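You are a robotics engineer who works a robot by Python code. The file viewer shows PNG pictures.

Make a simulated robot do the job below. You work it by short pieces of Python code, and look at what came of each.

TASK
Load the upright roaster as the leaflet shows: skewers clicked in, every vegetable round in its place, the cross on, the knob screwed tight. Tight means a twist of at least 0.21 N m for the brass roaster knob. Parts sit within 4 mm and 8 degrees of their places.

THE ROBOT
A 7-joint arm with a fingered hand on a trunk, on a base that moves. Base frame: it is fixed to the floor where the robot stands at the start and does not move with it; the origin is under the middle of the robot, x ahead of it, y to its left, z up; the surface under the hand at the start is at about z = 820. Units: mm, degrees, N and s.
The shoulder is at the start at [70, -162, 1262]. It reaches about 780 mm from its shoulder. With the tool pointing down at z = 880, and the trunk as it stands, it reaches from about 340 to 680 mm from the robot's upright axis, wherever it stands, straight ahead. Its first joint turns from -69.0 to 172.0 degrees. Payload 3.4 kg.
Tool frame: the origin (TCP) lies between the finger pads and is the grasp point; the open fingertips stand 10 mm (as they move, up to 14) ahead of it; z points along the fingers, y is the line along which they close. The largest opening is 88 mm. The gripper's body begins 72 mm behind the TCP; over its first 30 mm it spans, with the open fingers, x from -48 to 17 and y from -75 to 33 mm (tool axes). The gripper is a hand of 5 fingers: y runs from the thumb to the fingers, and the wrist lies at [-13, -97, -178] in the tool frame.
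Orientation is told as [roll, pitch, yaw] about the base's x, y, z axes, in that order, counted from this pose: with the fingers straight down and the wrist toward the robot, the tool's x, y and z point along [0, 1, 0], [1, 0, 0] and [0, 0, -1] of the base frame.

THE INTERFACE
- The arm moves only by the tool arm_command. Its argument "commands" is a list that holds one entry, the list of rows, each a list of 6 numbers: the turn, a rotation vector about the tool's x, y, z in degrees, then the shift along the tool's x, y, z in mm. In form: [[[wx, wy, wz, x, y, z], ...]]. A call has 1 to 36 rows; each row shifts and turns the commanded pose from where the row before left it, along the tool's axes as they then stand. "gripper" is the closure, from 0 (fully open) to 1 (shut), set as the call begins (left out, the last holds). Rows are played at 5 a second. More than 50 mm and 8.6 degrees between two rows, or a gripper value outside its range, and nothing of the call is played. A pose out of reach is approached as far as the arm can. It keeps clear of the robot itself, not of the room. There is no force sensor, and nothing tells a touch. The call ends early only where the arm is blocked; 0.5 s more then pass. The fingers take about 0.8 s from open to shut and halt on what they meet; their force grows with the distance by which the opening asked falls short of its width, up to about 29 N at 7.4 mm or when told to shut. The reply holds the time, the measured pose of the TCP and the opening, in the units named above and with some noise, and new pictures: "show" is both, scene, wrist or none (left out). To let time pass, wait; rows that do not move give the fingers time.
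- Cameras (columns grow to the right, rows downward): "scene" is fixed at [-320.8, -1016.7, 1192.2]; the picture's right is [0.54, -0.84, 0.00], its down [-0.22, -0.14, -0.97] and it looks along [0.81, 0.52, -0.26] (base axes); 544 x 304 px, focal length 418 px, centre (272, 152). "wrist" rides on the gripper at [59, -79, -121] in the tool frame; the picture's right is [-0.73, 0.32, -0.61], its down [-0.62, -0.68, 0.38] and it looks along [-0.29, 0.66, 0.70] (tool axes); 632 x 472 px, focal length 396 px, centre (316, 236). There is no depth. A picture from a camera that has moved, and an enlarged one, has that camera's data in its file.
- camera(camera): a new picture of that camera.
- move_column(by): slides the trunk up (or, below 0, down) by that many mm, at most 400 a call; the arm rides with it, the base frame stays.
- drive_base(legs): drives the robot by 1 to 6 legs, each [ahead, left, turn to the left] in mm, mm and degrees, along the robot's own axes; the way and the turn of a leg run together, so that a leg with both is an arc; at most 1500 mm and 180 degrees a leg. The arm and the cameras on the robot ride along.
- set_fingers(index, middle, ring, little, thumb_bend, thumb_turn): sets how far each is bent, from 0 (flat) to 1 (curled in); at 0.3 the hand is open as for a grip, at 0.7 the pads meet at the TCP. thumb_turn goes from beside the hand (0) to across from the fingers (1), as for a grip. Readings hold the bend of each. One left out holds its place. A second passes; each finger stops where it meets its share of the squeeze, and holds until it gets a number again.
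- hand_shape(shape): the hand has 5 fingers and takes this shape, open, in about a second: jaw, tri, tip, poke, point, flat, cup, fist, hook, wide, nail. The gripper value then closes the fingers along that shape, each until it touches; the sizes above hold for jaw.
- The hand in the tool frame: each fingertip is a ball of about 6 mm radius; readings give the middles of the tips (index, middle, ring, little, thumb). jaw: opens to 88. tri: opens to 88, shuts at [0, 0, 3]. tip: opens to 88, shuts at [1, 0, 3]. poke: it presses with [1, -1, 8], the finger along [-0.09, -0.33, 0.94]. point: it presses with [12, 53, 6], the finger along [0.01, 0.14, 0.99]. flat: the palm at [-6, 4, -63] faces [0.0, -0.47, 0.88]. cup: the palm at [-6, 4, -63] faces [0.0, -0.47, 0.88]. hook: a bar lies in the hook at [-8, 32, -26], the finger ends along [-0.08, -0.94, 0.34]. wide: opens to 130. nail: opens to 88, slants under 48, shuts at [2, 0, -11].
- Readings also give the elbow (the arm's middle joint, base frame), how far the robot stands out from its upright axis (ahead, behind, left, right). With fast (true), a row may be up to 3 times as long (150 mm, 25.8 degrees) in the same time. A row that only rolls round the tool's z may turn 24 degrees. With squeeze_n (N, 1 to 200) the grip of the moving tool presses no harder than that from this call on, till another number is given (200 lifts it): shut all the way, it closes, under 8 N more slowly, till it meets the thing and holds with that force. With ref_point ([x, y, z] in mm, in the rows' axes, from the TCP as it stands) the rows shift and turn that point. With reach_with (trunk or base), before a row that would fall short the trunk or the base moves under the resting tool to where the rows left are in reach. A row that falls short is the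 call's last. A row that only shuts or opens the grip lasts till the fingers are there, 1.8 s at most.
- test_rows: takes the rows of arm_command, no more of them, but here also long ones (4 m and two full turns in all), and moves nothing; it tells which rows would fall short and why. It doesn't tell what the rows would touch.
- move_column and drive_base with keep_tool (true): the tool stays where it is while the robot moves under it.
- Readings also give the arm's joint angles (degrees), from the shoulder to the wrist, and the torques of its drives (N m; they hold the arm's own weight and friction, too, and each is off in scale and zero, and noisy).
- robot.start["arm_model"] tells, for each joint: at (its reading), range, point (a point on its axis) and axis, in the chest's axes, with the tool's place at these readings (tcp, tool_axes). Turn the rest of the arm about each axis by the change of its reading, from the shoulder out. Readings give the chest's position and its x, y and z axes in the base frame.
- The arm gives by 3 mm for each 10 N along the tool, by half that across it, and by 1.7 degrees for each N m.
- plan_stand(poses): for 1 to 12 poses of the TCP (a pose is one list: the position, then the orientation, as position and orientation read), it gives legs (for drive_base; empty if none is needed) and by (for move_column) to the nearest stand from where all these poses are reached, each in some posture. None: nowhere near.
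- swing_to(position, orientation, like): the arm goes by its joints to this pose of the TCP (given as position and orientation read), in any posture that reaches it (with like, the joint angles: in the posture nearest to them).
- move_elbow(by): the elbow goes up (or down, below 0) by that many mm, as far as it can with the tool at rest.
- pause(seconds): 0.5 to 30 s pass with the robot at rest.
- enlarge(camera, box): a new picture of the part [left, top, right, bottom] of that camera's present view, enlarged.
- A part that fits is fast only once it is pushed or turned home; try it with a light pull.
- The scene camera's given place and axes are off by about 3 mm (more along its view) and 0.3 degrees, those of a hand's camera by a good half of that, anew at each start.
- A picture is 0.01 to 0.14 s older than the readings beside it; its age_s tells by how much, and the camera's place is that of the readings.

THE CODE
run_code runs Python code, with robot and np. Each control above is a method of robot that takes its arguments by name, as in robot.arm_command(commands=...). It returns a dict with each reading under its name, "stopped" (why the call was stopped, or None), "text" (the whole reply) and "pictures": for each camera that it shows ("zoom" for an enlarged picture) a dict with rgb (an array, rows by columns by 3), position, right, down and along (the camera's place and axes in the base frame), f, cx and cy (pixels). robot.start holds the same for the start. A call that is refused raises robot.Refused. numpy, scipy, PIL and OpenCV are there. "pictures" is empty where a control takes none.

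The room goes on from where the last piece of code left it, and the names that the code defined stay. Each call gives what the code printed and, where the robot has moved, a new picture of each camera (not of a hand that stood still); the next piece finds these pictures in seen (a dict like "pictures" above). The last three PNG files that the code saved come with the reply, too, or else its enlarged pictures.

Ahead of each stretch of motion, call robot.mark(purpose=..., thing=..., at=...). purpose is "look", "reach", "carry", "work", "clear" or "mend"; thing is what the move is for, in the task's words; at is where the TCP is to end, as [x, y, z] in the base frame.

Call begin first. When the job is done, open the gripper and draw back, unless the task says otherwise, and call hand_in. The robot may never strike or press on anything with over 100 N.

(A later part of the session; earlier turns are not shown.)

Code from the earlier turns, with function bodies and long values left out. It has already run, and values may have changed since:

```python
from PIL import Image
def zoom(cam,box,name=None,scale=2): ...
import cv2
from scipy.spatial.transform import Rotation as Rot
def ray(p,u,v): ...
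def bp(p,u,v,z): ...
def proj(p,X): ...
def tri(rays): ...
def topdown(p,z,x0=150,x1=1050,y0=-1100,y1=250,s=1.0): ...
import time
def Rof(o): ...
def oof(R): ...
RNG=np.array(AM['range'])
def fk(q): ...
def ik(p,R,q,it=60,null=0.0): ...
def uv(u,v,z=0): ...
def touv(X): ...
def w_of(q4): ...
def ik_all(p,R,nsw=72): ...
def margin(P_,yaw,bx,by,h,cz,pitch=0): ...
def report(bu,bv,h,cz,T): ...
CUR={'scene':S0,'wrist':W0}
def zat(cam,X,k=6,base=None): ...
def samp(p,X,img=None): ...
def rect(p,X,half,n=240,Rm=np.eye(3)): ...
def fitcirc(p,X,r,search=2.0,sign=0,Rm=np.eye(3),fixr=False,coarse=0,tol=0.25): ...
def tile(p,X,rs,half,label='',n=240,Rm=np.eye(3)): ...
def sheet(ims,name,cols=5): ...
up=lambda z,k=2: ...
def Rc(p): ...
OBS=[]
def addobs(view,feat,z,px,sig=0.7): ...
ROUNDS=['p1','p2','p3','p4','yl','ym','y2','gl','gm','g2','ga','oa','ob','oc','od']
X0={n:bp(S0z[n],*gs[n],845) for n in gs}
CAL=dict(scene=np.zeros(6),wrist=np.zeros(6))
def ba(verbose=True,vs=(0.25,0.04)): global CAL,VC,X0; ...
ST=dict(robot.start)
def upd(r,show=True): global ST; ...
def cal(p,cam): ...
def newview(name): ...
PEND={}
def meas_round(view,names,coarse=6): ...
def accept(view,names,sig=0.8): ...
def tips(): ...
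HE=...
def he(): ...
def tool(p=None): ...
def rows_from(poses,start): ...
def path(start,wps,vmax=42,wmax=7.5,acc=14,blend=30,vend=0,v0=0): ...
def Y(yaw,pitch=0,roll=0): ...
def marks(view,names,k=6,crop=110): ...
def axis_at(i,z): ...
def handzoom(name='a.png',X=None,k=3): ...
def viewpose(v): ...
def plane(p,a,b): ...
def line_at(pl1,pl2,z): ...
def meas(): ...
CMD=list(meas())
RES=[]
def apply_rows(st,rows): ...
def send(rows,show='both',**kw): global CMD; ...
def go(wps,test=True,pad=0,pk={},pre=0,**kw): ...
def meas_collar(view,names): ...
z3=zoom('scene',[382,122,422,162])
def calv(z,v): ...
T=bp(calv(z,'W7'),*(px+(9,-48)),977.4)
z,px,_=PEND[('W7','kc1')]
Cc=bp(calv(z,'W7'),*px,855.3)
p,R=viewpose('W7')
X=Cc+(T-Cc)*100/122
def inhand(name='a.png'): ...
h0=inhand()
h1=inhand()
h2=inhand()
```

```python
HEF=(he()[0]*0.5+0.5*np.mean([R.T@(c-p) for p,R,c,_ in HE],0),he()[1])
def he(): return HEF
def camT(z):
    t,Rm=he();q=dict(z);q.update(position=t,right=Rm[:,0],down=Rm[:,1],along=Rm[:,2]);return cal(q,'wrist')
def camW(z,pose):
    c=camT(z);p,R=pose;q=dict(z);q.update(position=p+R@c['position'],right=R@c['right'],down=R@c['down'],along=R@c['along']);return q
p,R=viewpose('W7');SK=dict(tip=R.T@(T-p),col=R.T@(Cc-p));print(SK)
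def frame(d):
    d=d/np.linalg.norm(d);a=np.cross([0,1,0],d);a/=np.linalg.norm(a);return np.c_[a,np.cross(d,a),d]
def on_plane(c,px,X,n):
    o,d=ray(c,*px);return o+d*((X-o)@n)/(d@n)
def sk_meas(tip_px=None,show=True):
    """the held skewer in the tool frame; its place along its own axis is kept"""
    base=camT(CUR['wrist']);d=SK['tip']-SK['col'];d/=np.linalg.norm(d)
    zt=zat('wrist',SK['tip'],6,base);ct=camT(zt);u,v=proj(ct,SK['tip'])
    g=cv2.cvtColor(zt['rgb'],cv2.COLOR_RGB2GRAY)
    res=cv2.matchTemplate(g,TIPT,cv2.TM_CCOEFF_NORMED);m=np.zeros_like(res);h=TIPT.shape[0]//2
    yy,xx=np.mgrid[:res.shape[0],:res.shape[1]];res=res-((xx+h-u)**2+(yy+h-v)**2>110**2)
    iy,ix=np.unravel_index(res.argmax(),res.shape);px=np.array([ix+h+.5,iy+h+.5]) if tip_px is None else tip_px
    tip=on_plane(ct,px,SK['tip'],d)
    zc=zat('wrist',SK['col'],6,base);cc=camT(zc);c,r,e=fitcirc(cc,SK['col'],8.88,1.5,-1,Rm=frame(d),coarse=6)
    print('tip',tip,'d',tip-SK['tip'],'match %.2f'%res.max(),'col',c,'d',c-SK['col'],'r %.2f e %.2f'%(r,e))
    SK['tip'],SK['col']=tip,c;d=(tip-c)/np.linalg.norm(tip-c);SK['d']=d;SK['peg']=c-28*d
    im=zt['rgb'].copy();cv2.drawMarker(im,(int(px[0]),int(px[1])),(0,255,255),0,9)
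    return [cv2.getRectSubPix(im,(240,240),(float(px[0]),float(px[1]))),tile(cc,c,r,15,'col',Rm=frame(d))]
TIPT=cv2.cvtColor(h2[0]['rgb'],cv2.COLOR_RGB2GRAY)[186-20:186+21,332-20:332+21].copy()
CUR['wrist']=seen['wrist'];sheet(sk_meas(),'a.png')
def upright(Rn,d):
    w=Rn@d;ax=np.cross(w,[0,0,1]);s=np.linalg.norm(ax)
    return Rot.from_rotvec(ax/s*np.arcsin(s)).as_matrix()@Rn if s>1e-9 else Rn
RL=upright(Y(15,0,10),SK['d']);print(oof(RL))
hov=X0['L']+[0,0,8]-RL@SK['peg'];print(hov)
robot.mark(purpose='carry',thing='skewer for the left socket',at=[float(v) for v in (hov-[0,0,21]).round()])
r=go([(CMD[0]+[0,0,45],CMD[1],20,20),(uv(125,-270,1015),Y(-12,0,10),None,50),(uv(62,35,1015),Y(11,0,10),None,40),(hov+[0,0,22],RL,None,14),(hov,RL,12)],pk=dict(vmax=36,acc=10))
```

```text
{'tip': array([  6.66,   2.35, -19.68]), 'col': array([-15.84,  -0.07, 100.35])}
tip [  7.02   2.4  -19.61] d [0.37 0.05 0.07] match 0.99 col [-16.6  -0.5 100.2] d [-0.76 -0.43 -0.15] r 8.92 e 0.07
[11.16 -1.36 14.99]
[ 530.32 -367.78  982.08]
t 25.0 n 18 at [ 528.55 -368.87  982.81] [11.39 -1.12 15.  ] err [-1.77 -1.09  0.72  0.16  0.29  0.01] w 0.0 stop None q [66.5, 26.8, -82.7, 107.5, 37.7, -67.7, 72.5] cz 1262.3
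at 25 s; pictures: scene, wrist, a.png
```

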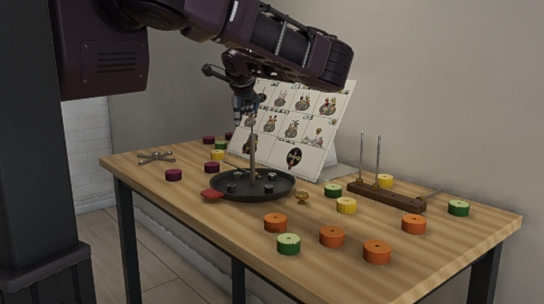

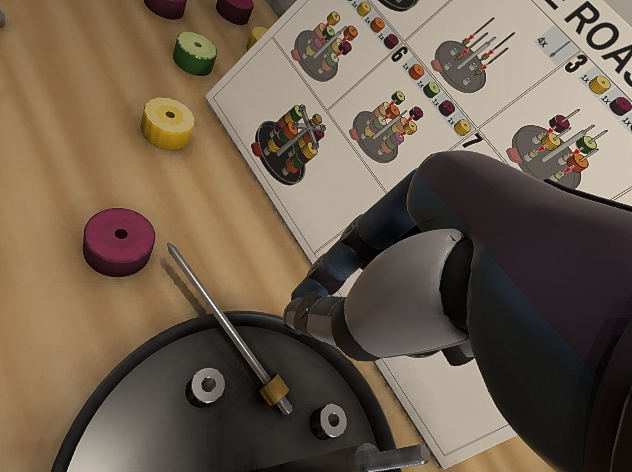

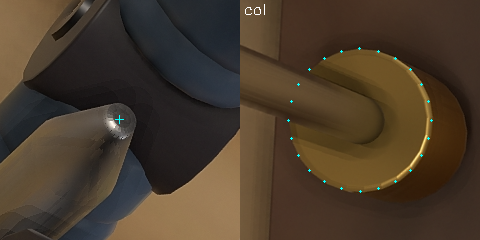

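```python
time.sleep(1);newview('W8')
ims=meas_round('W8',['L','B','p2','yl','gl'],coarse=5);sheet(ims,'a.png',5)
fa=zoom('wrist',[120,225,380,420]);fb=zoom('scene',[195,145,286,196])
Image.fromarray(up(fa)).save('b.png');Image.fromarray(up(fb)).save('c.png')
fc=zoom('wrist',[195,0,300,79])
```

```text
L d [-0.94  0.77  0.  ] r 10.78 e 0.09
B d [-0.79  0.69  0.  ] r 10.87 e 0.08
p2 d [-0.97  1.25  0.  ] r 4.19 e 0.02
yl d [-0.36  1.5   0.  ] r 4.17 e 0.03
gl d [-0.19  1.89  0.  ] r 4.16 e 0.03
at 25 s; pictures: a.png, b.png, c.png
```

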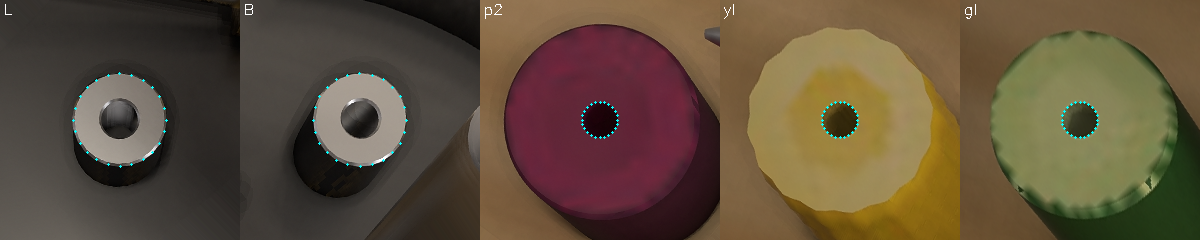

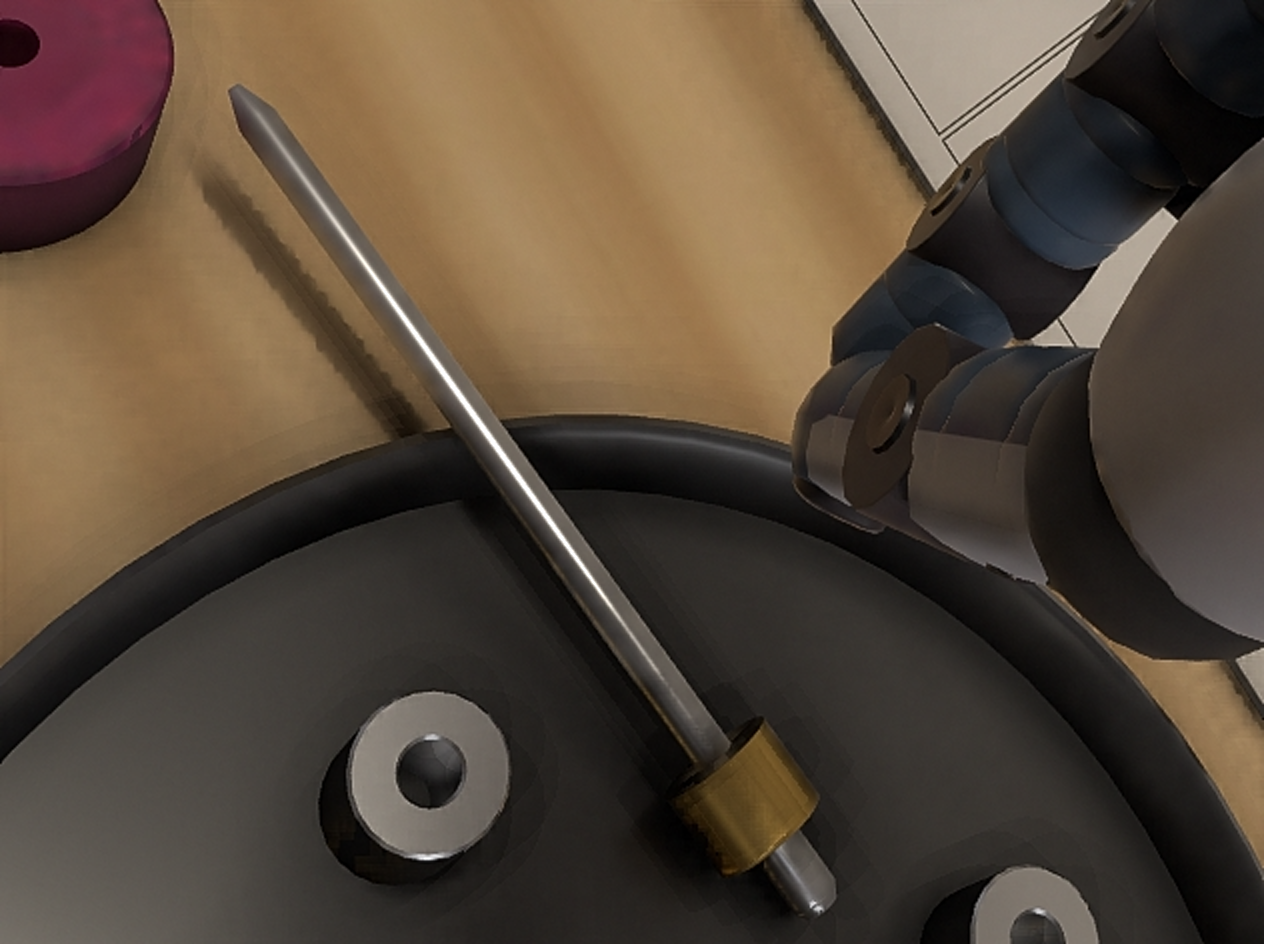

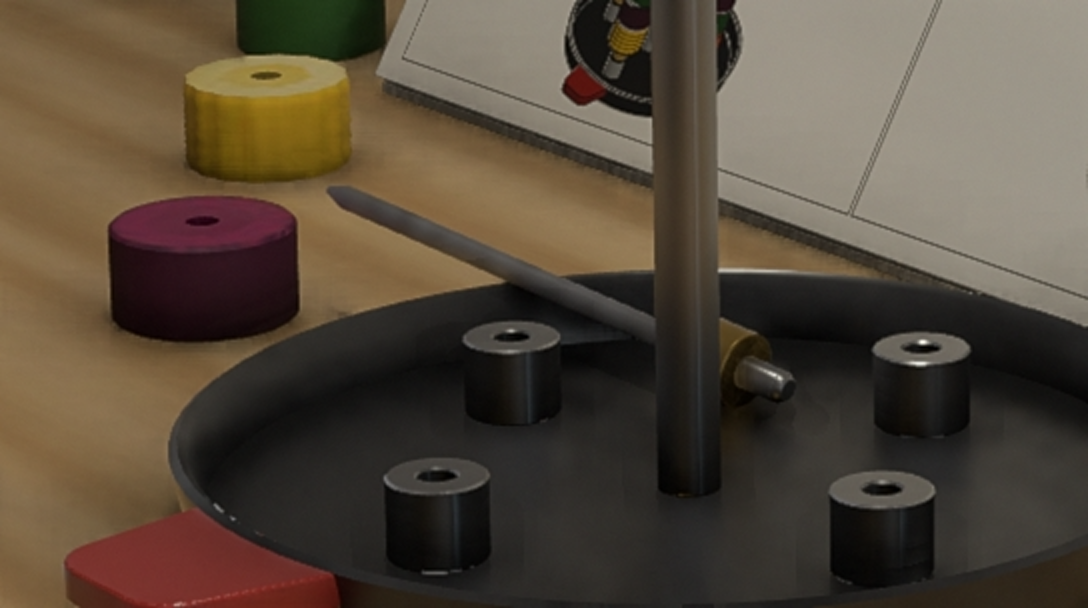

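```python
accept('W8',['L','B','p2','yl','gl'])
ba(False,vs=(0.7,0.07))
for n in ['L','B','F','R','tip','sh','p2']:print(n,X0[n],touv(X0[n]))
fac,fbc=calv(fa,'W8'),cal(fb,'scene')
PS={}
PS['tip'],e=tri([ray(fac,234/2,87/2),ray(fbc,328/2,190/2)]);print(PS['tip'],touv(PS['tip']),e)
PS['peg'],e=tri([ray(fac,821/2,908/2),ray(fbc,790/2,388/2)]);print(PS['peg'],touv(PS['peg']),e)
d=PS['tip']-PS['peg'];print(np.linalg.norm(d),np.degrees(np.arctan2(d[1],d[0])),np.degrees(np.arcsin(d[2]/np.linalg.norm(d))));PS['d']=d/np.linalg.norm(d)
o,dr=ray(fac,476/2,423/2);Xr,e=tri([(o,dr),(PS['tip'],PS['d'])]);print('rim',Xr,touv(Xr),np.linalg.norm(Xr-PS['tip']))
def H(alpha,theta=80):  # hand on its side: fingers point along azimuth alpha, index on top
    return Y(alpha-90,0,theta)
def marg(Pw,R,b=(32.5,-409.6),h=-0.5,cz=1262,elz=930):
    Rb=Rot.from_euler('z',h,degrees=True).as_matrix()
    o=ik_all(Rb.T@(Pw-np.array([b[0],b[1],cz])),Rb.T@R,72)
    if o is None: return -99,None,None
    Q,el=o;m=np.minimum(Q-RNG[:,0],RNG[:,1]-Q).min(1)
    m=np.where(Q[:,5]<15,m,-50);m=np.where((el[:,2]+cz>elz)&(el[:,1]<-130),m,-50);m=np.minimum(m,Q[:,3]-25)
    i=m.argmax();return m[i],Q[i],el[i]@Rb.T+[b[0],b[1],cz]
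als=list(range(0,166,15));print(' '*14,*['%4d'%a for a in als])
for cz in(1262,1190):
  for n,X in dict(L=X0['L'],B=X0['B'],R=X0['R'],F=X0['F'],k2=X0['kt2'],k3=X0['kt3']).items():
    for z in(942,1010):print(cz,'%3s %5d'%(n,z),*['%4d'%marg(np.r_[X[:2],z],H(a),cz=cz)[0] for a in als])
```

```text
scene [ 1.98 -3.1  -7.02 -0.07  0.16  0.07] [1.25 0.73 1.39 0.04 0.08 0.04]
wrist [-0.87  0.53 -1.56  0.08 -0.1  -0.04] [0.77 1.15 0.84 0.08 0.07 0.07]
rms 0.37768016348897765 []
L [ 530.21 -365.07  844.83] [  4.53  67.64 844.83]
B [ 573.31 -447.84  844.83] [ 71.1    2.24 844.83]
F [ 447.41 -408.16  844.83] [-60.9    1.08 844.83]
R [ 490.52 -490.96  844.83] [  5.68 -64.35 844.83]
tip [ 510.36 -427.93  998.2 ] [  5.08   1.72 998.2 ]
sh [ 510.4  -427.97  965.24] [  5.13   1.7  965.24]
p2 [ 561.52 -246.99  845.27] [ -2.19 189.62 845.27]
[ 577.18 -274.    853.5 ] [ 21.05 168.77 853.5 ] [0.21, 0.21]
[ 559.17 -421.13  834.52] [ 49.39  23.27 834.52] [0.28, 0.28]
149.44088670949355 83.02153621410929 7.2972732603383115
rim [ 569.82 -334.85  845.69] [ 32.86 108.62 845.69] 61.79221098526429
                  0   15   30   45   60   75   90  105  120  135  150  165
1262   L   942  -50   -3   14   25   36   46   55   42   25   -5  -99  -99
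1262   L  1010  -50   -7   21   30   29   34   42   49   31   12  -99  -99
1262   B   942   -5   11   22   33   44   55   45   29   -1  -99  -99  -99
1262   B  1010  -11   17   28   32   35   42   54   34   16  -99  -99  -99
1262   R   942    6   14   25   29   33   39   45   32   17    0  -99  -99
1262   R  1010    0   21   16   16   19   26   37   36   21    6  -12  -99
1262   F   942  -19    9   16   28   27   31   38   44   31   17    1  -99
1262   F  1010  -25    6   18   14   14   17   25   35   34   20    6  -10
1262  k2   942   22   33   47   50   34    4  -99  -99  -99  -99  -99  -99
1262  k2  1010   31   40   46   55   48   29  -99  -99  -99  -99  -99  -99
1262  k3   942   18   28   43   53   39   16  -99  -99  -99  -99  -99  -99
1262  k3  1010   28   38   45   52   54   35    3  -99  -99  -99  -99  -99
1190   L   942  -50  -24   -9   11   23   33   41   50   31   13  -99  -99
1190   L  1010  -50  -22  -12    6   19   23   32   44   35   17   -4  -99
1190   B   942  -25  -11    8   19   34   41   53   35   17  -99  -99  -99
1190   B  1010  -22  -13    2   21   24   32   44   37   21   -1  -99  -99
1190   R   942  -40  -20    6   15   19   26   36   36   21    6  -12  -99
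1190   R  1010  -40  -26    0    4    8   16   26   39   23   10   -6  -28
1190   F   942  -50  -40  -20    7   13   17   24   34   34   21    6  -10
1190   F  1010  -49  -42  -23    0    1    6   14   24   37   24    9   -5
1190  k2   942   14   24   45   54   49   29  -99  -99  -99  -99  -99  -99
1190  k2  1010   11   30   36   45   55   33   11  -99  -99  -99  -99  -99
1190  k3   942   10   20   37   51   55   35    5  -99  -99  -99  -99  -99
1190  k3  1010    8   24   35   42   53   41   20  -99  -99  -99  -99  -99
at 25 s; pictures: none, as the robot has not moved
```

```python
def Rrod(d,theta,yhint):
    """tool axes such that the skewer (peg->tip) d lies along (sin t,0,-cos t)"""
    y=yhint-d*(yhint@d);y/=np.linalg.norm(y);t=np.radians(theta);w=np.cross(d,y)
    x=np.sin(t)*d+np.cos(t)*w;z=np.cross(x,y);return np.c_[x,y,z]
Rp=Rrod(PS['d'],80,np.cross(PS['d'],[0,0,1.]));print(oof(Rp),Rp.T@PS['d'])
G=np.array([0,0,2.3]);gp=PS['tip']-38*PS['d']-Rp@G;print(gp)
bias=RES[-1][:3]*0.7
robot.mark(purpose='mend',thing='skewer lying in the pan',at=[float(v) for v in gp.round()])
r=upd(robot.hand_shape(shape='tri'))
r=go([(gp-bias+[0,0,55],Rp,None,35),(gp-bias+[0,0,1],Rp,15)],gripper=0.66,squeeze_n=15)
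print(ST['fingertips']);handzoom(k=4)
```

```text
[-2.7   0.   -6.98] [ 0.98  0.   -0.17]
[ 572.61 -311.3   850.97]
t 25.9 pos [528.9, -370.0, 982.2] ori [11.4, -1.1, 14.9] w 79.4 stop None q [66.5, 26.8, -82.7, 107.5, 37.8, -67.7, 72.5] chest [31.6, -411.2, 1262.3]
t 28.4 n 9 at [ 571.3  -309.92  850.34] [-2.6   0.13 -6.65] err [-2.55  0.61 -1.13  0.11  0.11  0.32] w 28.8 stop None q [61.6, -3.8, -96.8, 62.3, 27.5, -71.4, 88.6] cz 1262.4
[[7.0, 21.6, 3.7], [-6.5, 20.8, 3.0], [-21.2, -6.7, -46.6], [-31.0, -7.3, -52.2], [-0.8, -21.3, 3.2]]
at 29 s; pictures: scene, wrist, a.png
```

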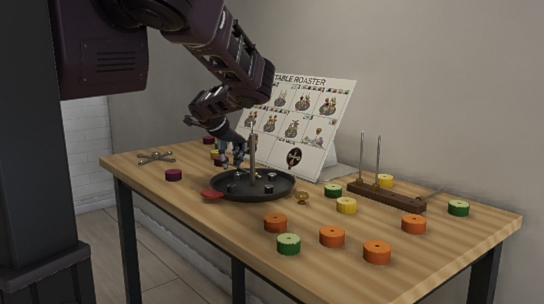

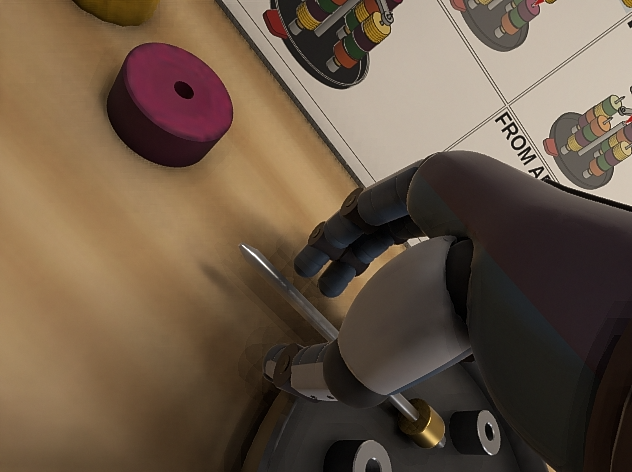

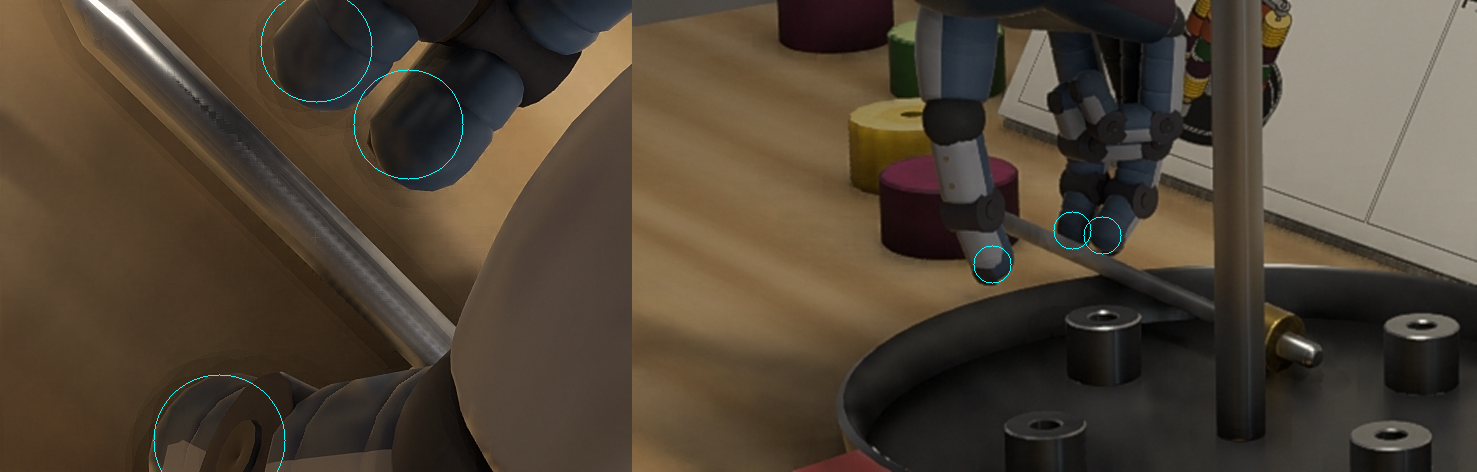

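```python
newview('W9')
X0['ptip']=PS['tip'].copy();addobs('W8','ptip',fa,(234/2,87/2),1);addobs('S','ptip',fb,(328/2,190/2),1)
ims=meas_round('W9',['B','p2'],coarse=4)+marks('W9',['ptip'],crop=120);sheet(ims,'a.png',5)
p,R=meas();z3=zat('scene',p);Image.fromarray(up(z3,4)[300:900,700:1500]).save('b.png')
print([proj(cal(z3,'scene'),p+R@t)*4-[700,300] for t in np.array(ST['fingertips'])[[0,1,4]]])
```

```text
B d [-0.97  0.51  0.  ] r 11.02 e 0.09
p2 d [-0.72  3.77  0.  ] r 4.23 e 0.30
[array([438.51, 299.4 ]), array([514.09, 310.9 ]), array([230.57, 385.74])]
at 29 s; pictures: a.png, b.png
```

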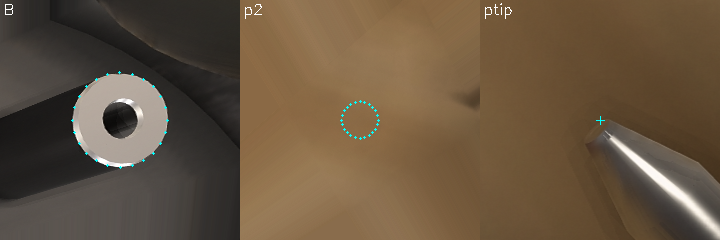

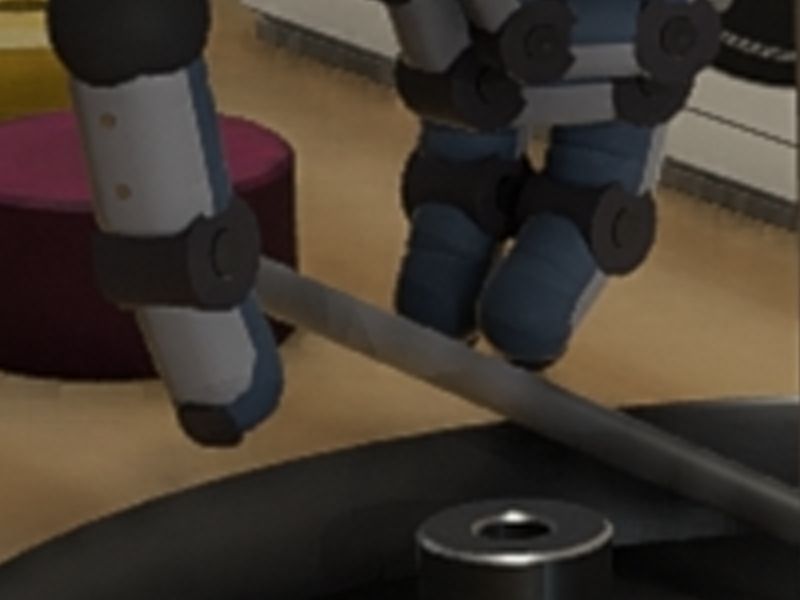

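```python
w=cal(CUR['wrist'],'wrist');X=bp(w,183,89,845.2);print(X,touv(X),X-X0['p2'],proj(w,X0['p2']),proj(w,X0['yl']))
zs=zoom('scene',[125,95,290,205]);Image.fromarray(up(zs)).save('a.png')
zc=cal(zs,'scene')
for n in['p1','p2','yl','gl','p3','cross']:print(n,proj(zc,X0[n])*2)
print(ST['text'])
```

```text
[ 628.88 -227.08  845.2 ] [ 55.73 229.36 845.2 ] [67.36 19.9  -0.07] [142.63 241.93] [120.59 -58.7 ]
p1 [355.11 420.03]
p2 [568.27 378.66]
yl [597.82 311.29]
gl [618.02 261.01]
p3 [551.05 232.18]
cross [257.83 318.58]
time: 28.4
position: [572.0, -309.9, 851.1]
orientation: [-2.6, 0.2, -6.6]
grip_width: 28.8
shape: tri
bend: [0.56, 0.57, 0.95, 0.96, 0.57, 1.0]
fingertips: [[7.0, 21.6, 3.7], [-6.5, 20.8, 3.0], [-21.2, -6.7, -46.6], [-31.0, -7.3, -52.2], [-0.8, -21.3, 3.2]]
joint angles: [61.6, -3.8, -96.8, 62.3, 27.5, -71.4, 88.6]
joint torques: [12.16, -2.64, 3.14, 0.81, -0.5, 0.1, -0.04]
elbow: [368.7, -528.4, 1111.9]
joints allow a turn about the tool's z of: [30.0, -60.0]
trunk travel left (down, up): [-749.0, 191.0]
robot x, y, heading: [32.5, -409.6, -0.4]
stands out: [590.0, 261.0, 261.0, 261.0]
chest position: [32.2, -410.5, 1262.4]
chest axes: [[0.9999, -0.0112, -0.001], [0.0112, 0.9999, 0.0005], [0.001, -0.0005, 1.0]]
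at 29 s; pictures: a.png
```

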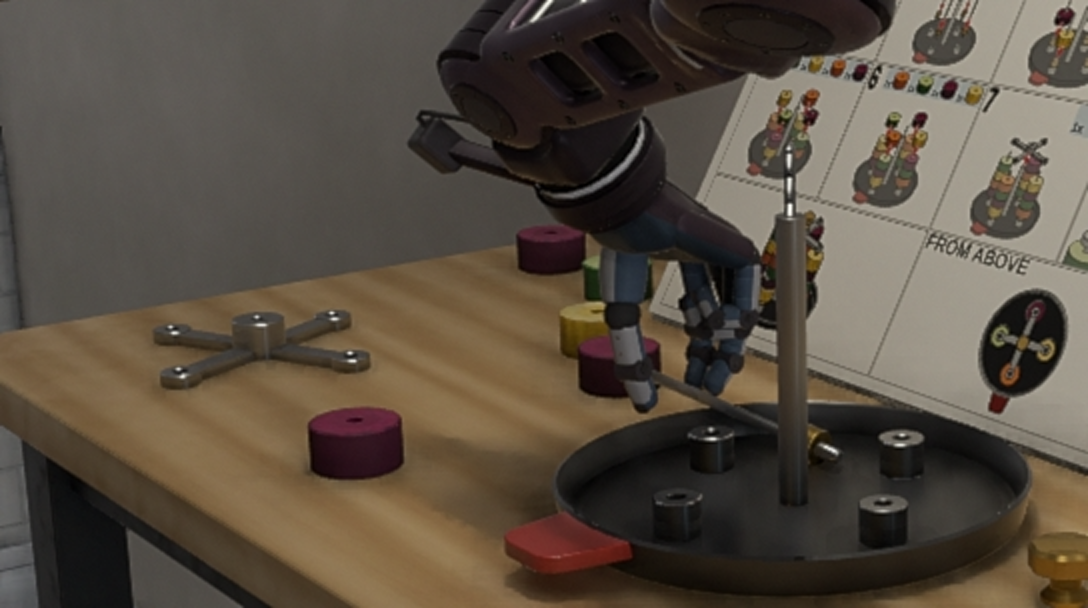

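```python
OBS=[(o[0],'p2old' if o[1]=='p2' else o[1],o[2],o[3]) for o in OBS];X0['p2old']=X0['p2'].copy();X0['p2']=X
ROUNDS=[n if n!='p2' else 'p2old' for n in ROUNDS]
r=send([[0,0,0,0,1.0,-1.0],[0]*6,[0]*6,[0]*6],gripper=1.0,squeeze_n=15)
print(ST['fingertips'],ST['bend']);handzoom(k=4)
```

```text
t 29.8 n 4 at [ 571.54 -310.13  851.77] [-2.6   0.17 -6.68] err [-3.31  0.48 -0.69  0.12  0.16  0.3 ] w 0.1 stop None q [61.8, -3.7, -96.7, 62.4, 27.6, -71.5, 88.5] cz 1262.4
[[8.1, 4.5, 3.6], [-7.0, 4.7, 4.3], [-21.2, -6.7, -46.6], [-31.0, -7.3, -52.2], [0.3, -11.4, 3.0]] [0.69, 0.7, 0.95, 0.96, 0.69, 1.0]
at 30 s; pictures: scene, wrist, a.png
```

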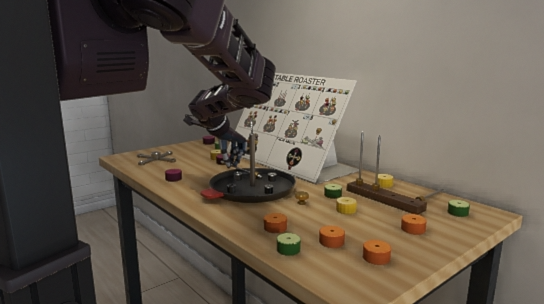

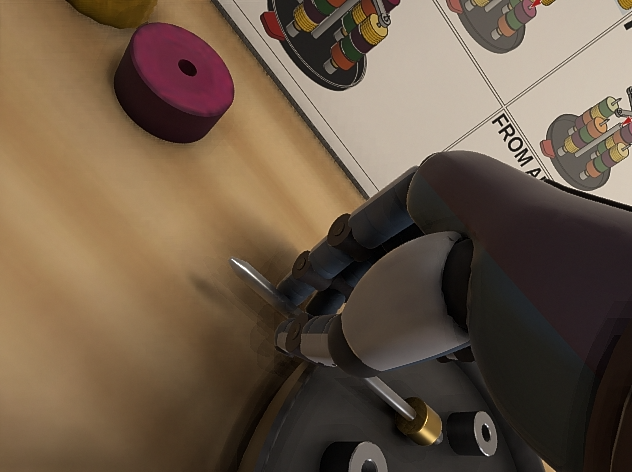

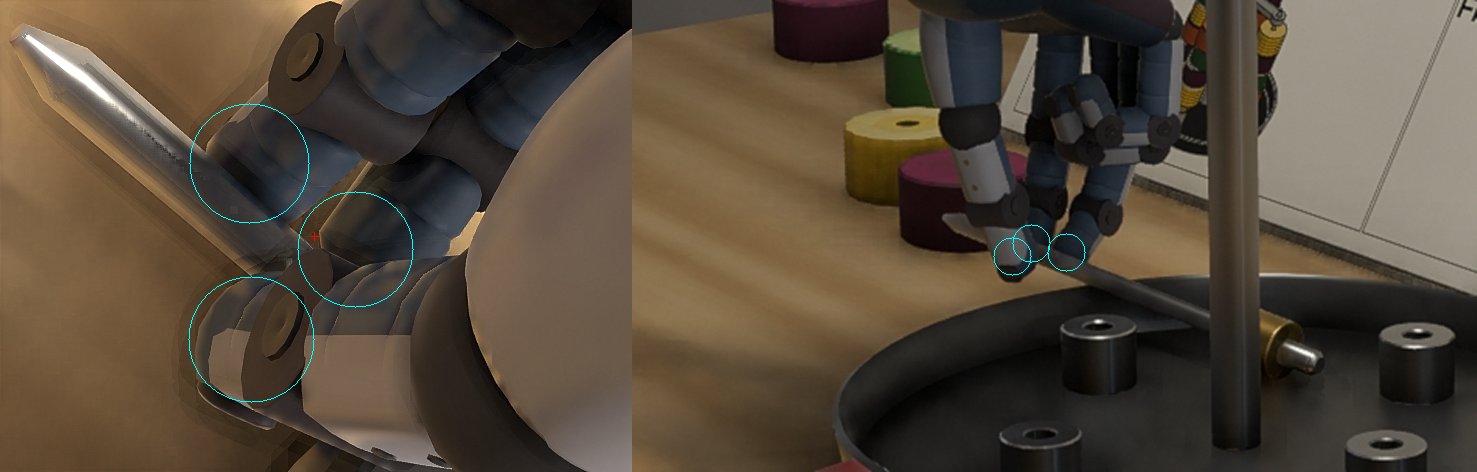

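```python
def where(n,px):
    X=bp(cal(CUR['wrist'],'wrist'),*px,845.2);print(n,X,touv(X));return X
X0['p2']=where('p2',(187,67))
def inhand(): return zoom('wrist',[205,225,363,343]),zoom('wrist',[365,380,470,459])
h0=inhand()
r=go([(CMD[0]+[0,0,25],CMD[1],8)],pk=dict(acc=6));print(ST['fingertips'])
h1=inhand();sheet([h0[0]['rgb'],h0[1]['rgb'],h1[0]['rgb'],h1[1]['rgb']],'a.png',2)
```

```text
p2 [ 644.97 -223.6   845.2 ] [ 69.96 237.65 845.2 ]
t 31.1 n 5 at [ 572.83 -311.77  877.12] [-2.59  0.13 -6.66] err [-2.02 -1.16 -0.34  0.12  0.12  0.31] w 0.1 stop None q [63.9, -2.0, -94.9, 67.5, 28.8, -75.3, 87.9] cz 1262.4
[[6.8, 4.4, 4.1], [-6.9, 4.7, 2.2], [-21.6, -6.8, -53.8], [-30.7, -5.9, -58.5], [-1.8, -7.3, 1.5]]
at 31 s; pictures: scene, wrist, a.png
```

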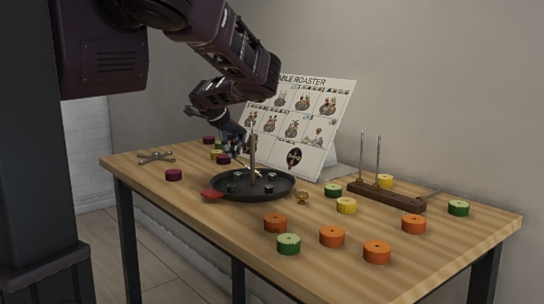

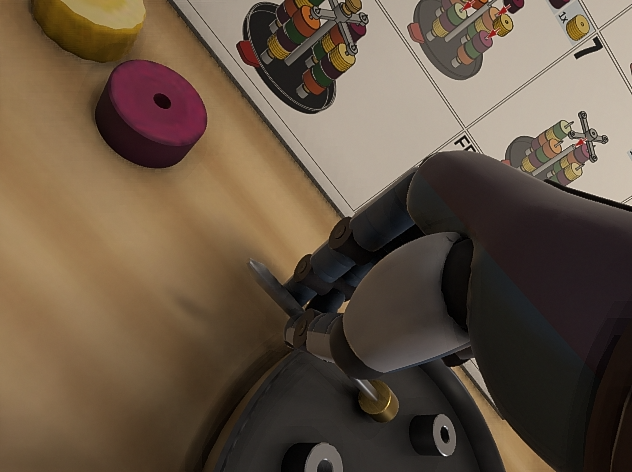

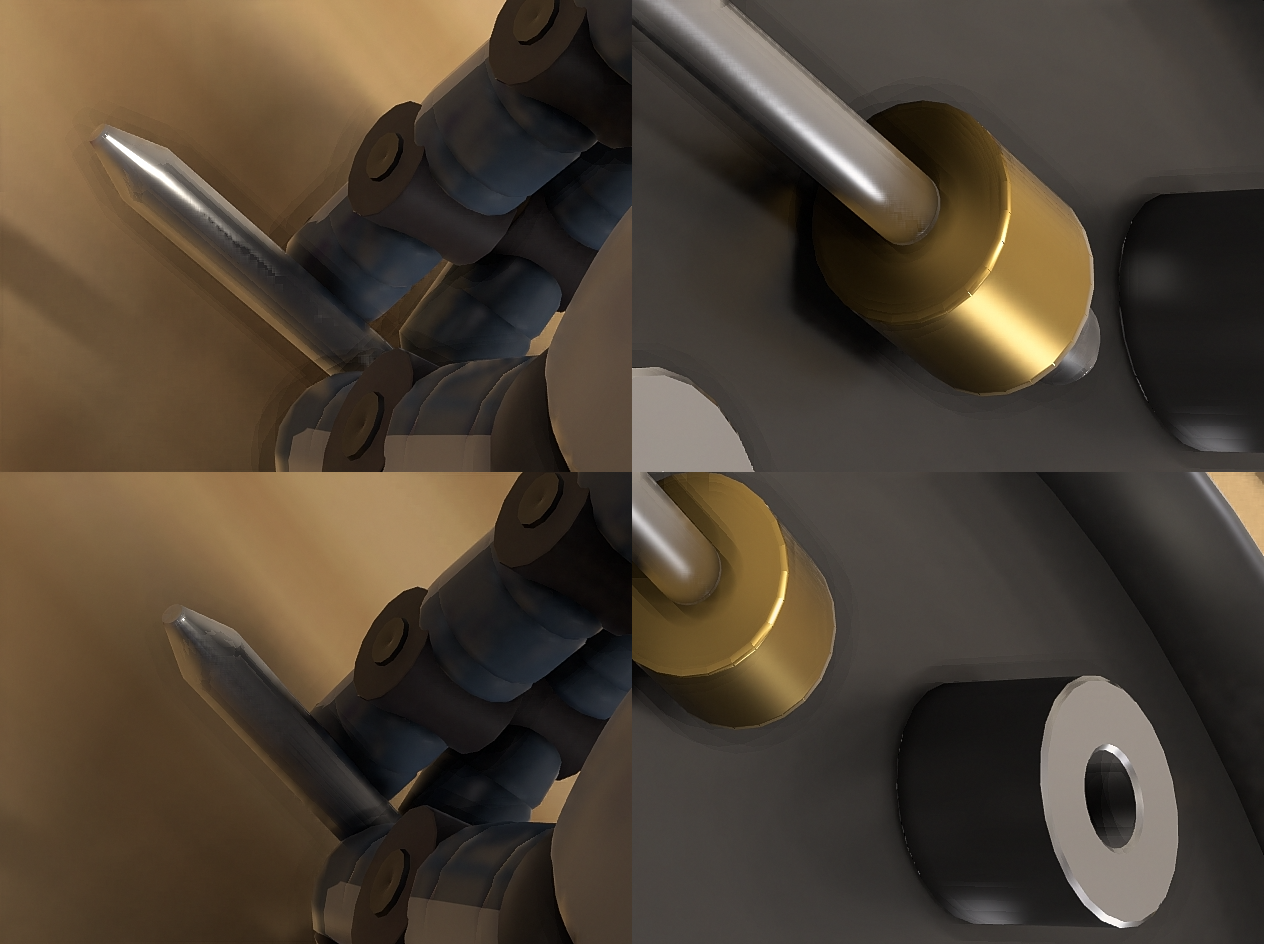

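```python
newview('W10')
X0['p2']=where('p2',(162,101))
p,R=meas();z3=zat('scene',p+[0,-30,-10]);Image.fromarray(up(z3,3)[100:850,300:1500]).save('b.png')
z1=zat('wrist',p+R@[3,0,0],6,cal(CUR['wrist'],'wrist'));Image.fromarray(up(z1)).save('a.png')
print(ST['grip_width'],ST['bend'])
```

```text
p2 [ 644.07 -223.86  845.2 ] [ 69.18 237.12 845.2 ]
0.1 [0.7, 0.71, 1.0, 1.0, 0.69, 1.0]
at 31 s; pictures: b.png, a.png
```

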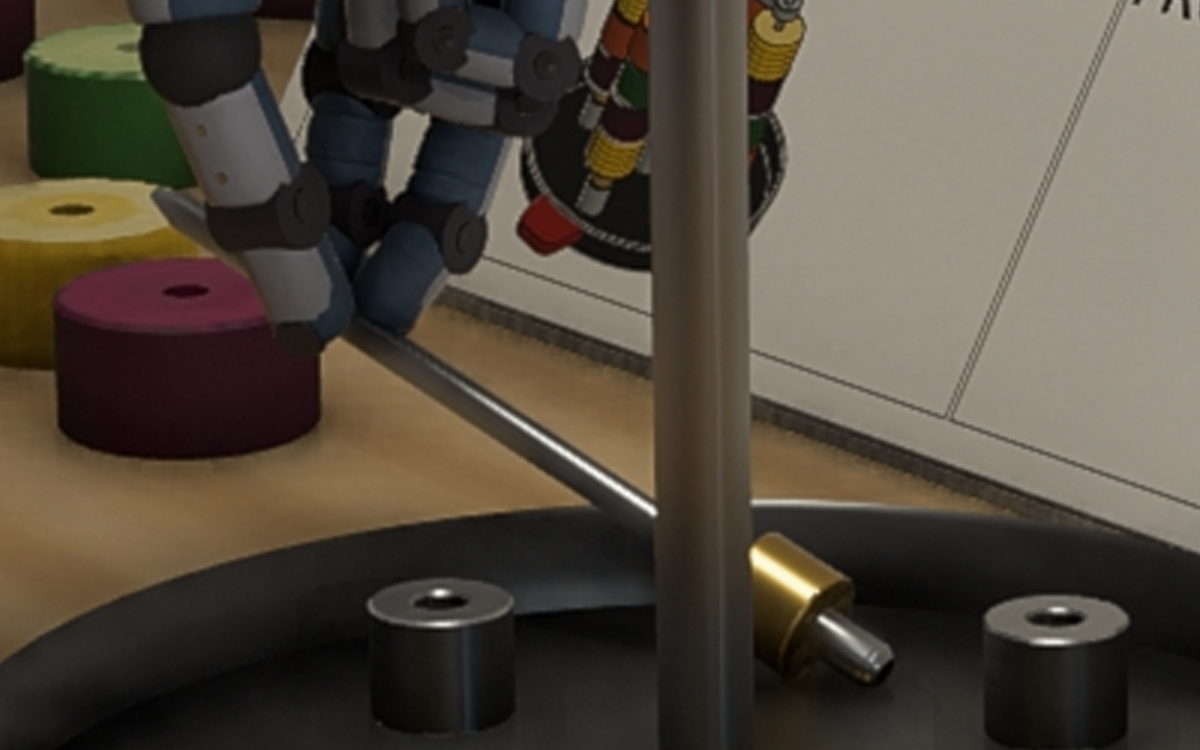

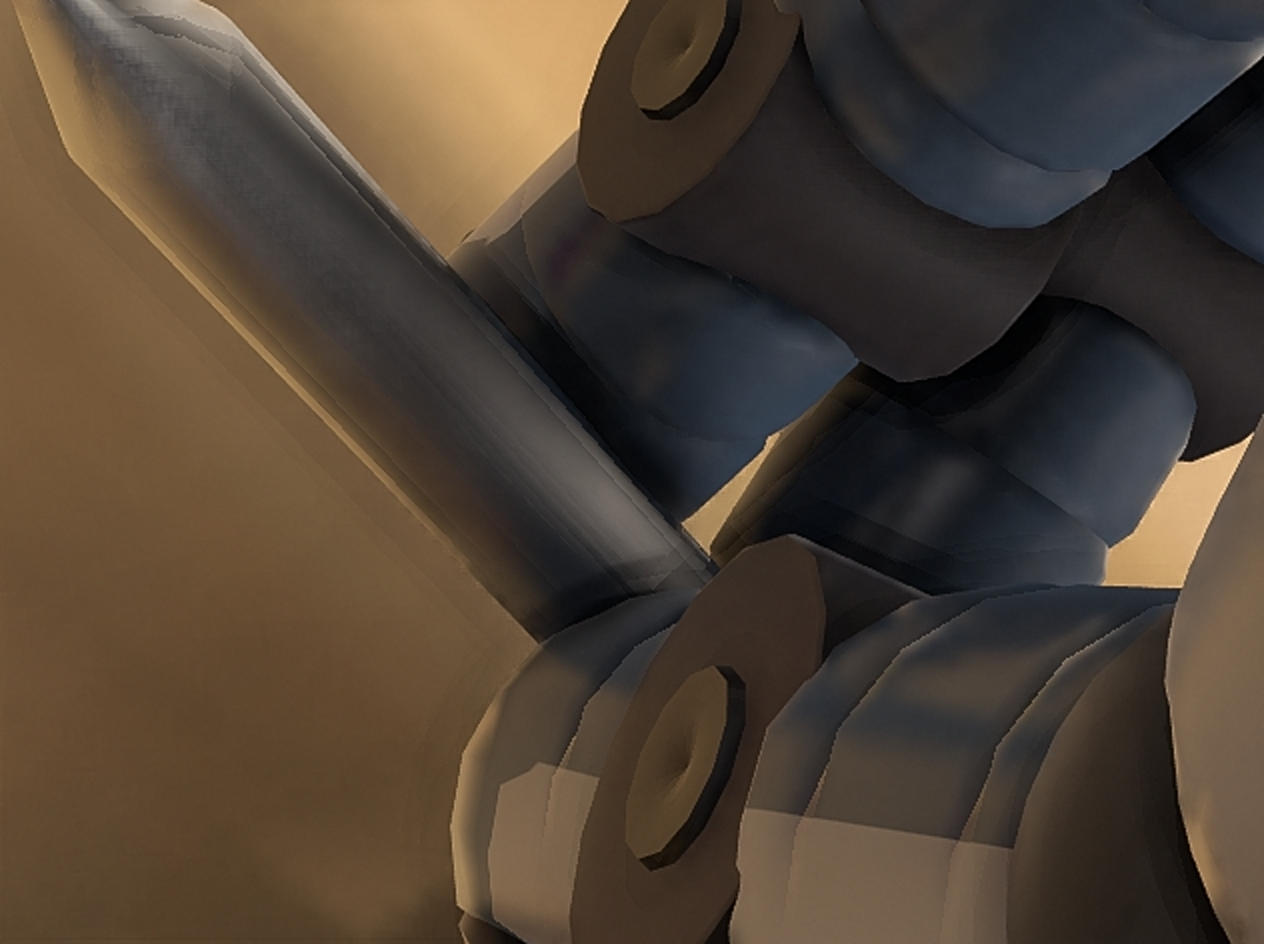

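```python
w=cal(h1[0],'wrist');s=cal(z3,'scene')
T,e=tri([ray(w,173,613-472),ray(s,(157+300)/3,(190+100)/3)]);print(T,e)
pl1=plane(cal(h1[1],'wrist'),(690-632,571-472),(640-632,515-472));
Cc,e=tri([ray(cal(h1[1],'wrist'),690-632,571-472),ray(s,(757+300)/3,(580+100)/3)]);print(Cc,e,np.linalg.norm(T-Cc))
p,R=tool();t_,c_=R.T@(T-p),R.T@(Cc-p);d=(t_-c_)/np.linalg.norm(t_-c_);print(t_,c_,d,np.degrees(np.arctan2(d[0],-d[2])))
for f in np.array(ST['fingertips'])[[0,1,4]]:
    v=t_+d*((f-t_)@d)-f;print(f,v,np.linalg.norm(v),(t_-f)@d)
```

```text
[ 569.93 -279.15  887.92] [0.24, 0.24]
[ 573.13 -392.84  841.11] [0.55, 0.55] 122.99040338592988
[ 31.95  -6.18 -12.53] [-78.35  10.37  39.3 ] [ 0.9  -0.13 -0.42] 64.83256366850487
[6.8 4.4 4.1] [-2.64 -6.41 -3.57] 7.798580420709664 30.988528078235788
[-6.9  4.7  2.2] [ 0.72 -5.16  3.19] 6.109642955201609 42.51489067425109
[-1.8 -7.3  1.5] [1.44 5.97 1.16] 6.245249346947219 36.03108133068517
at 31 s; pictures: none, as the robot has not moved
```

```python
r=send([[0]*6]*4,gripper=1.0,squeeze_n=25);print(ST['fingertips'],ST['bend'])
def inhand(): return zoom('wrist',[205,225,363,343]),zoom('wrist',[325,350,430,429])
h0=inhand()
r=go([(CMD[0]+[0,0,12],CMD[1],4)],pk=dict(acc=3),pad=2);print(ST['fingertips'],ST['bend'])
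h1=inhand();sheet([h0[0]['rgb'],h0[1]['rgb'],h1[0]['rgb'],h1[1]['rgb']],'a.png',2)
p,R=meas();z3=zat('scene',p+[0,-30,-20]);Image.fromarray(up(z3,2)).save('b.png')
```

```text
t 32.0 n 4 at [ 572.93 -310.88  877.8 ] [-2.61  0.16 -6.66] err [-1.91 -0.27  0.34  0.11  0.15  0.32] w 0.1 stop None q [64.0, -2.1, -94.9, 67.3, 28.9, -75.3, 87.8] cz 1262.4
[[5.6, -2.3, 2.4], [-7.1, 4.0, 1.7], [-21.0, -3.8, -55.1], [-30.8, -4.8, -59.2], [-1.9, 1.6, -0.9]] [0.72, 0.71, 1.0, 1.0, 0.73, 1.0]
t 33.5 n 7 at [ 573.57 -310.37  888.89] [-2.6   0.16 -6.66] err [-1.27  0.24 -0.57  0.12  0.15  0.32] w 0.1 stop None q [65.0, -1.8, -94.0, 68.9, 29.6, -76.9, 87.4] cz 1262.4
[[5.6, -2.3, 2.4], [-7.1, 4.0, 1.7], [-20.8, -3.1, -54.2], [-30.8, -4.8, -59.2], [-1.9, 1.6, -0.9]] [0.72, 0.71, 1.0, 1.0, 0.73, 1.0]
at 34 s; pictures: scene, wrist, a.png, b.png
```

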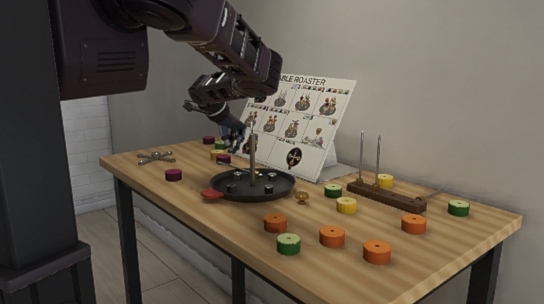

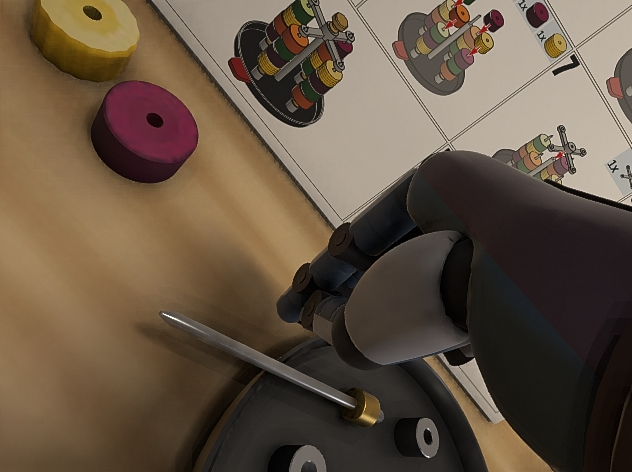

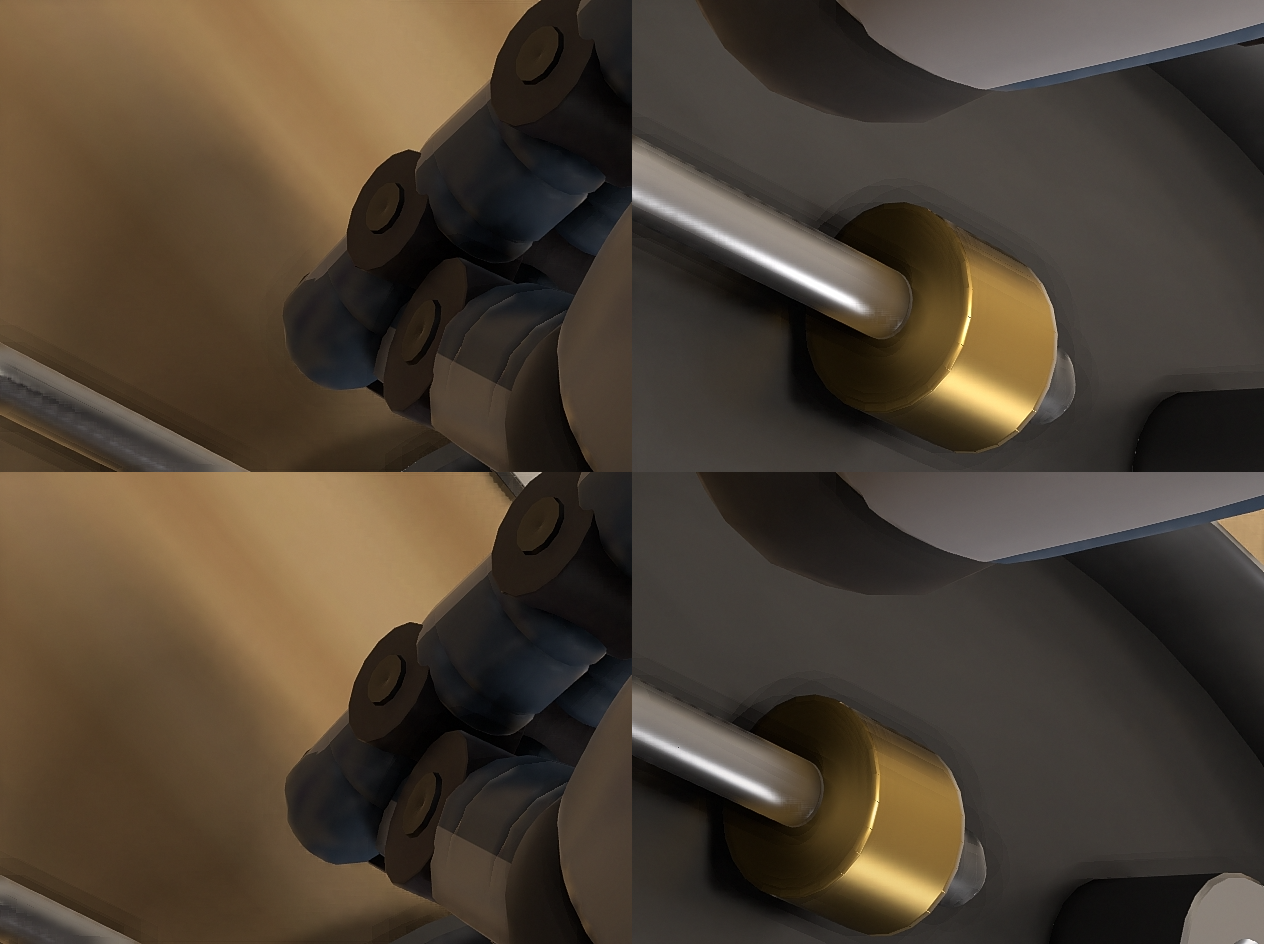

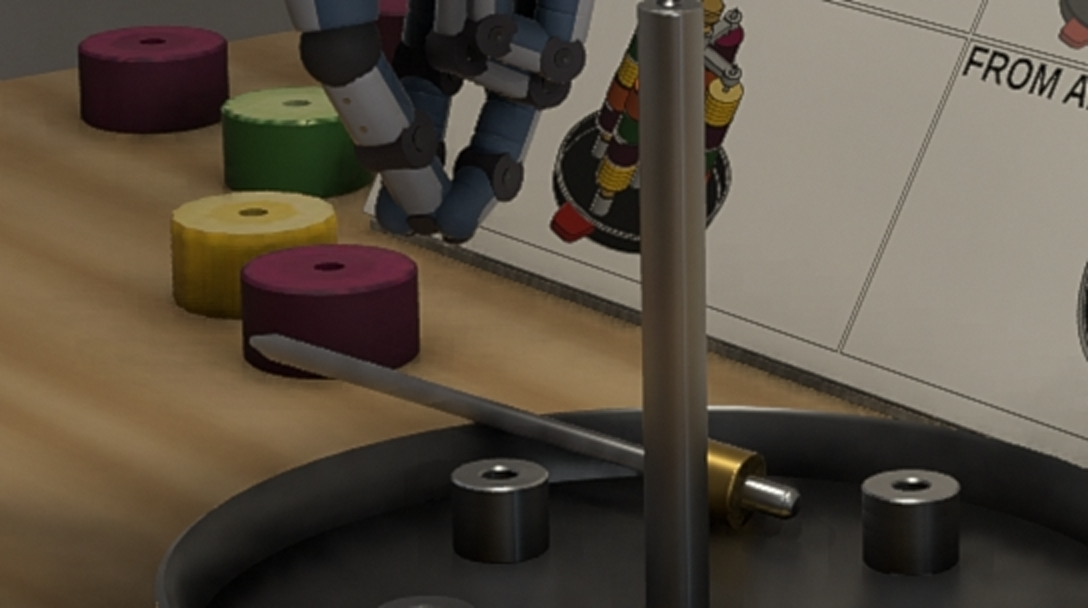

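```python
newview('W11')
ims=meas_round('W11',['B','p2','yl'],coarse=5);sheet(ims,'c.png',5)
fa=zoom('wrist',[150,275,410,470]);fb=z3
Image.fromarray(up(fa)).save('b.png')
WC=np.array([-12.6,-96.85,-177.8]);A7=np.array([0,0.6,0.8])
def caps(a,b,r,r2=None,n=None):
    a,b=np.array(a,float),np.array(b,float);n=n or max(2,int(np.linalg.norm(b-a)/(0.6*r))+1)
    return [np.r_[a+(b-a)*s,r+((r2 or r)-r)*s] for s in np.linspace(0,1,n)]
def hand_model(w=20):
    """spheres (x,y,z,r) in the tool frame, shape tri, opening w"""
    t=w/2+6.6;M=[]
    M+=caps(WC,WC+A7*60,40,34)+caps(WC+A7*60,WC+A7*82,32,29)
    for x in(-31,-14,2):M+=caps([x*.75-3,-32,-92],[x,12,-70],16,12)
    for x in(7,-7):
        pip=[x+1,17+t*.5,-28+t*.05];dip=[x,7+t*.87,-10];M+=caps([x+1,22,-64],pip,7.5)+caps(pip,dip,7)+caps(dip,[x,t,3],6.5,5.5)
    M+=caps([-21,22,-64],[-21,17,-31],7)+caps([-21,17,-31],[-21,-2,-31],7)+caps([-36,17,-66],[-35,14,-36],7)+caps([-35,14,-36],[-32,-3,-36],7)
    mcp=[1,-19-t*.55,-36];M+=caps([0,-38,-82],mcp,15,11)+caps(mcp,[0,-8-t*.9,-14],8)+caps([0,-8-t*.9,-14],[0,-t,2],7,6)
    M+=[np.r_[62,-85,-128,20.]]+caps([55,-80,-122],[10,-58,-116],9)
    return np.array(M)
def overlay(z,M,pose,k=2):
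    im=up(z,k).copy();c=cal(z,'scene');p,R=pose
    for s in M:
        X=p+R@s[:3];u,v=proj(c,X)*k;cv2.circle(im,(int(u),int(v)),int(k*s[3]*c['f']/((X-c['position'])@c['along'])),(0,255,255),1)
    return im
zs=zoom('scene',[165,65,300,175]);sheet([up(zs,2.4)[:,200:1100],overlay(zs,hand_model(0),meas(),2.4)[:,200:1100]],'a.png',2)
```

```text
B d [-0.67  0.4   0.  ] r 10.94 e 0.05
p2 d [-0.78 -0.17  0.  ] r 4.16 e 0.00
yl d [-0.79 -0.4   0.  ] r 4.17 e 0.04
at 34 s; pictures: c.png, b.png, a.png
```

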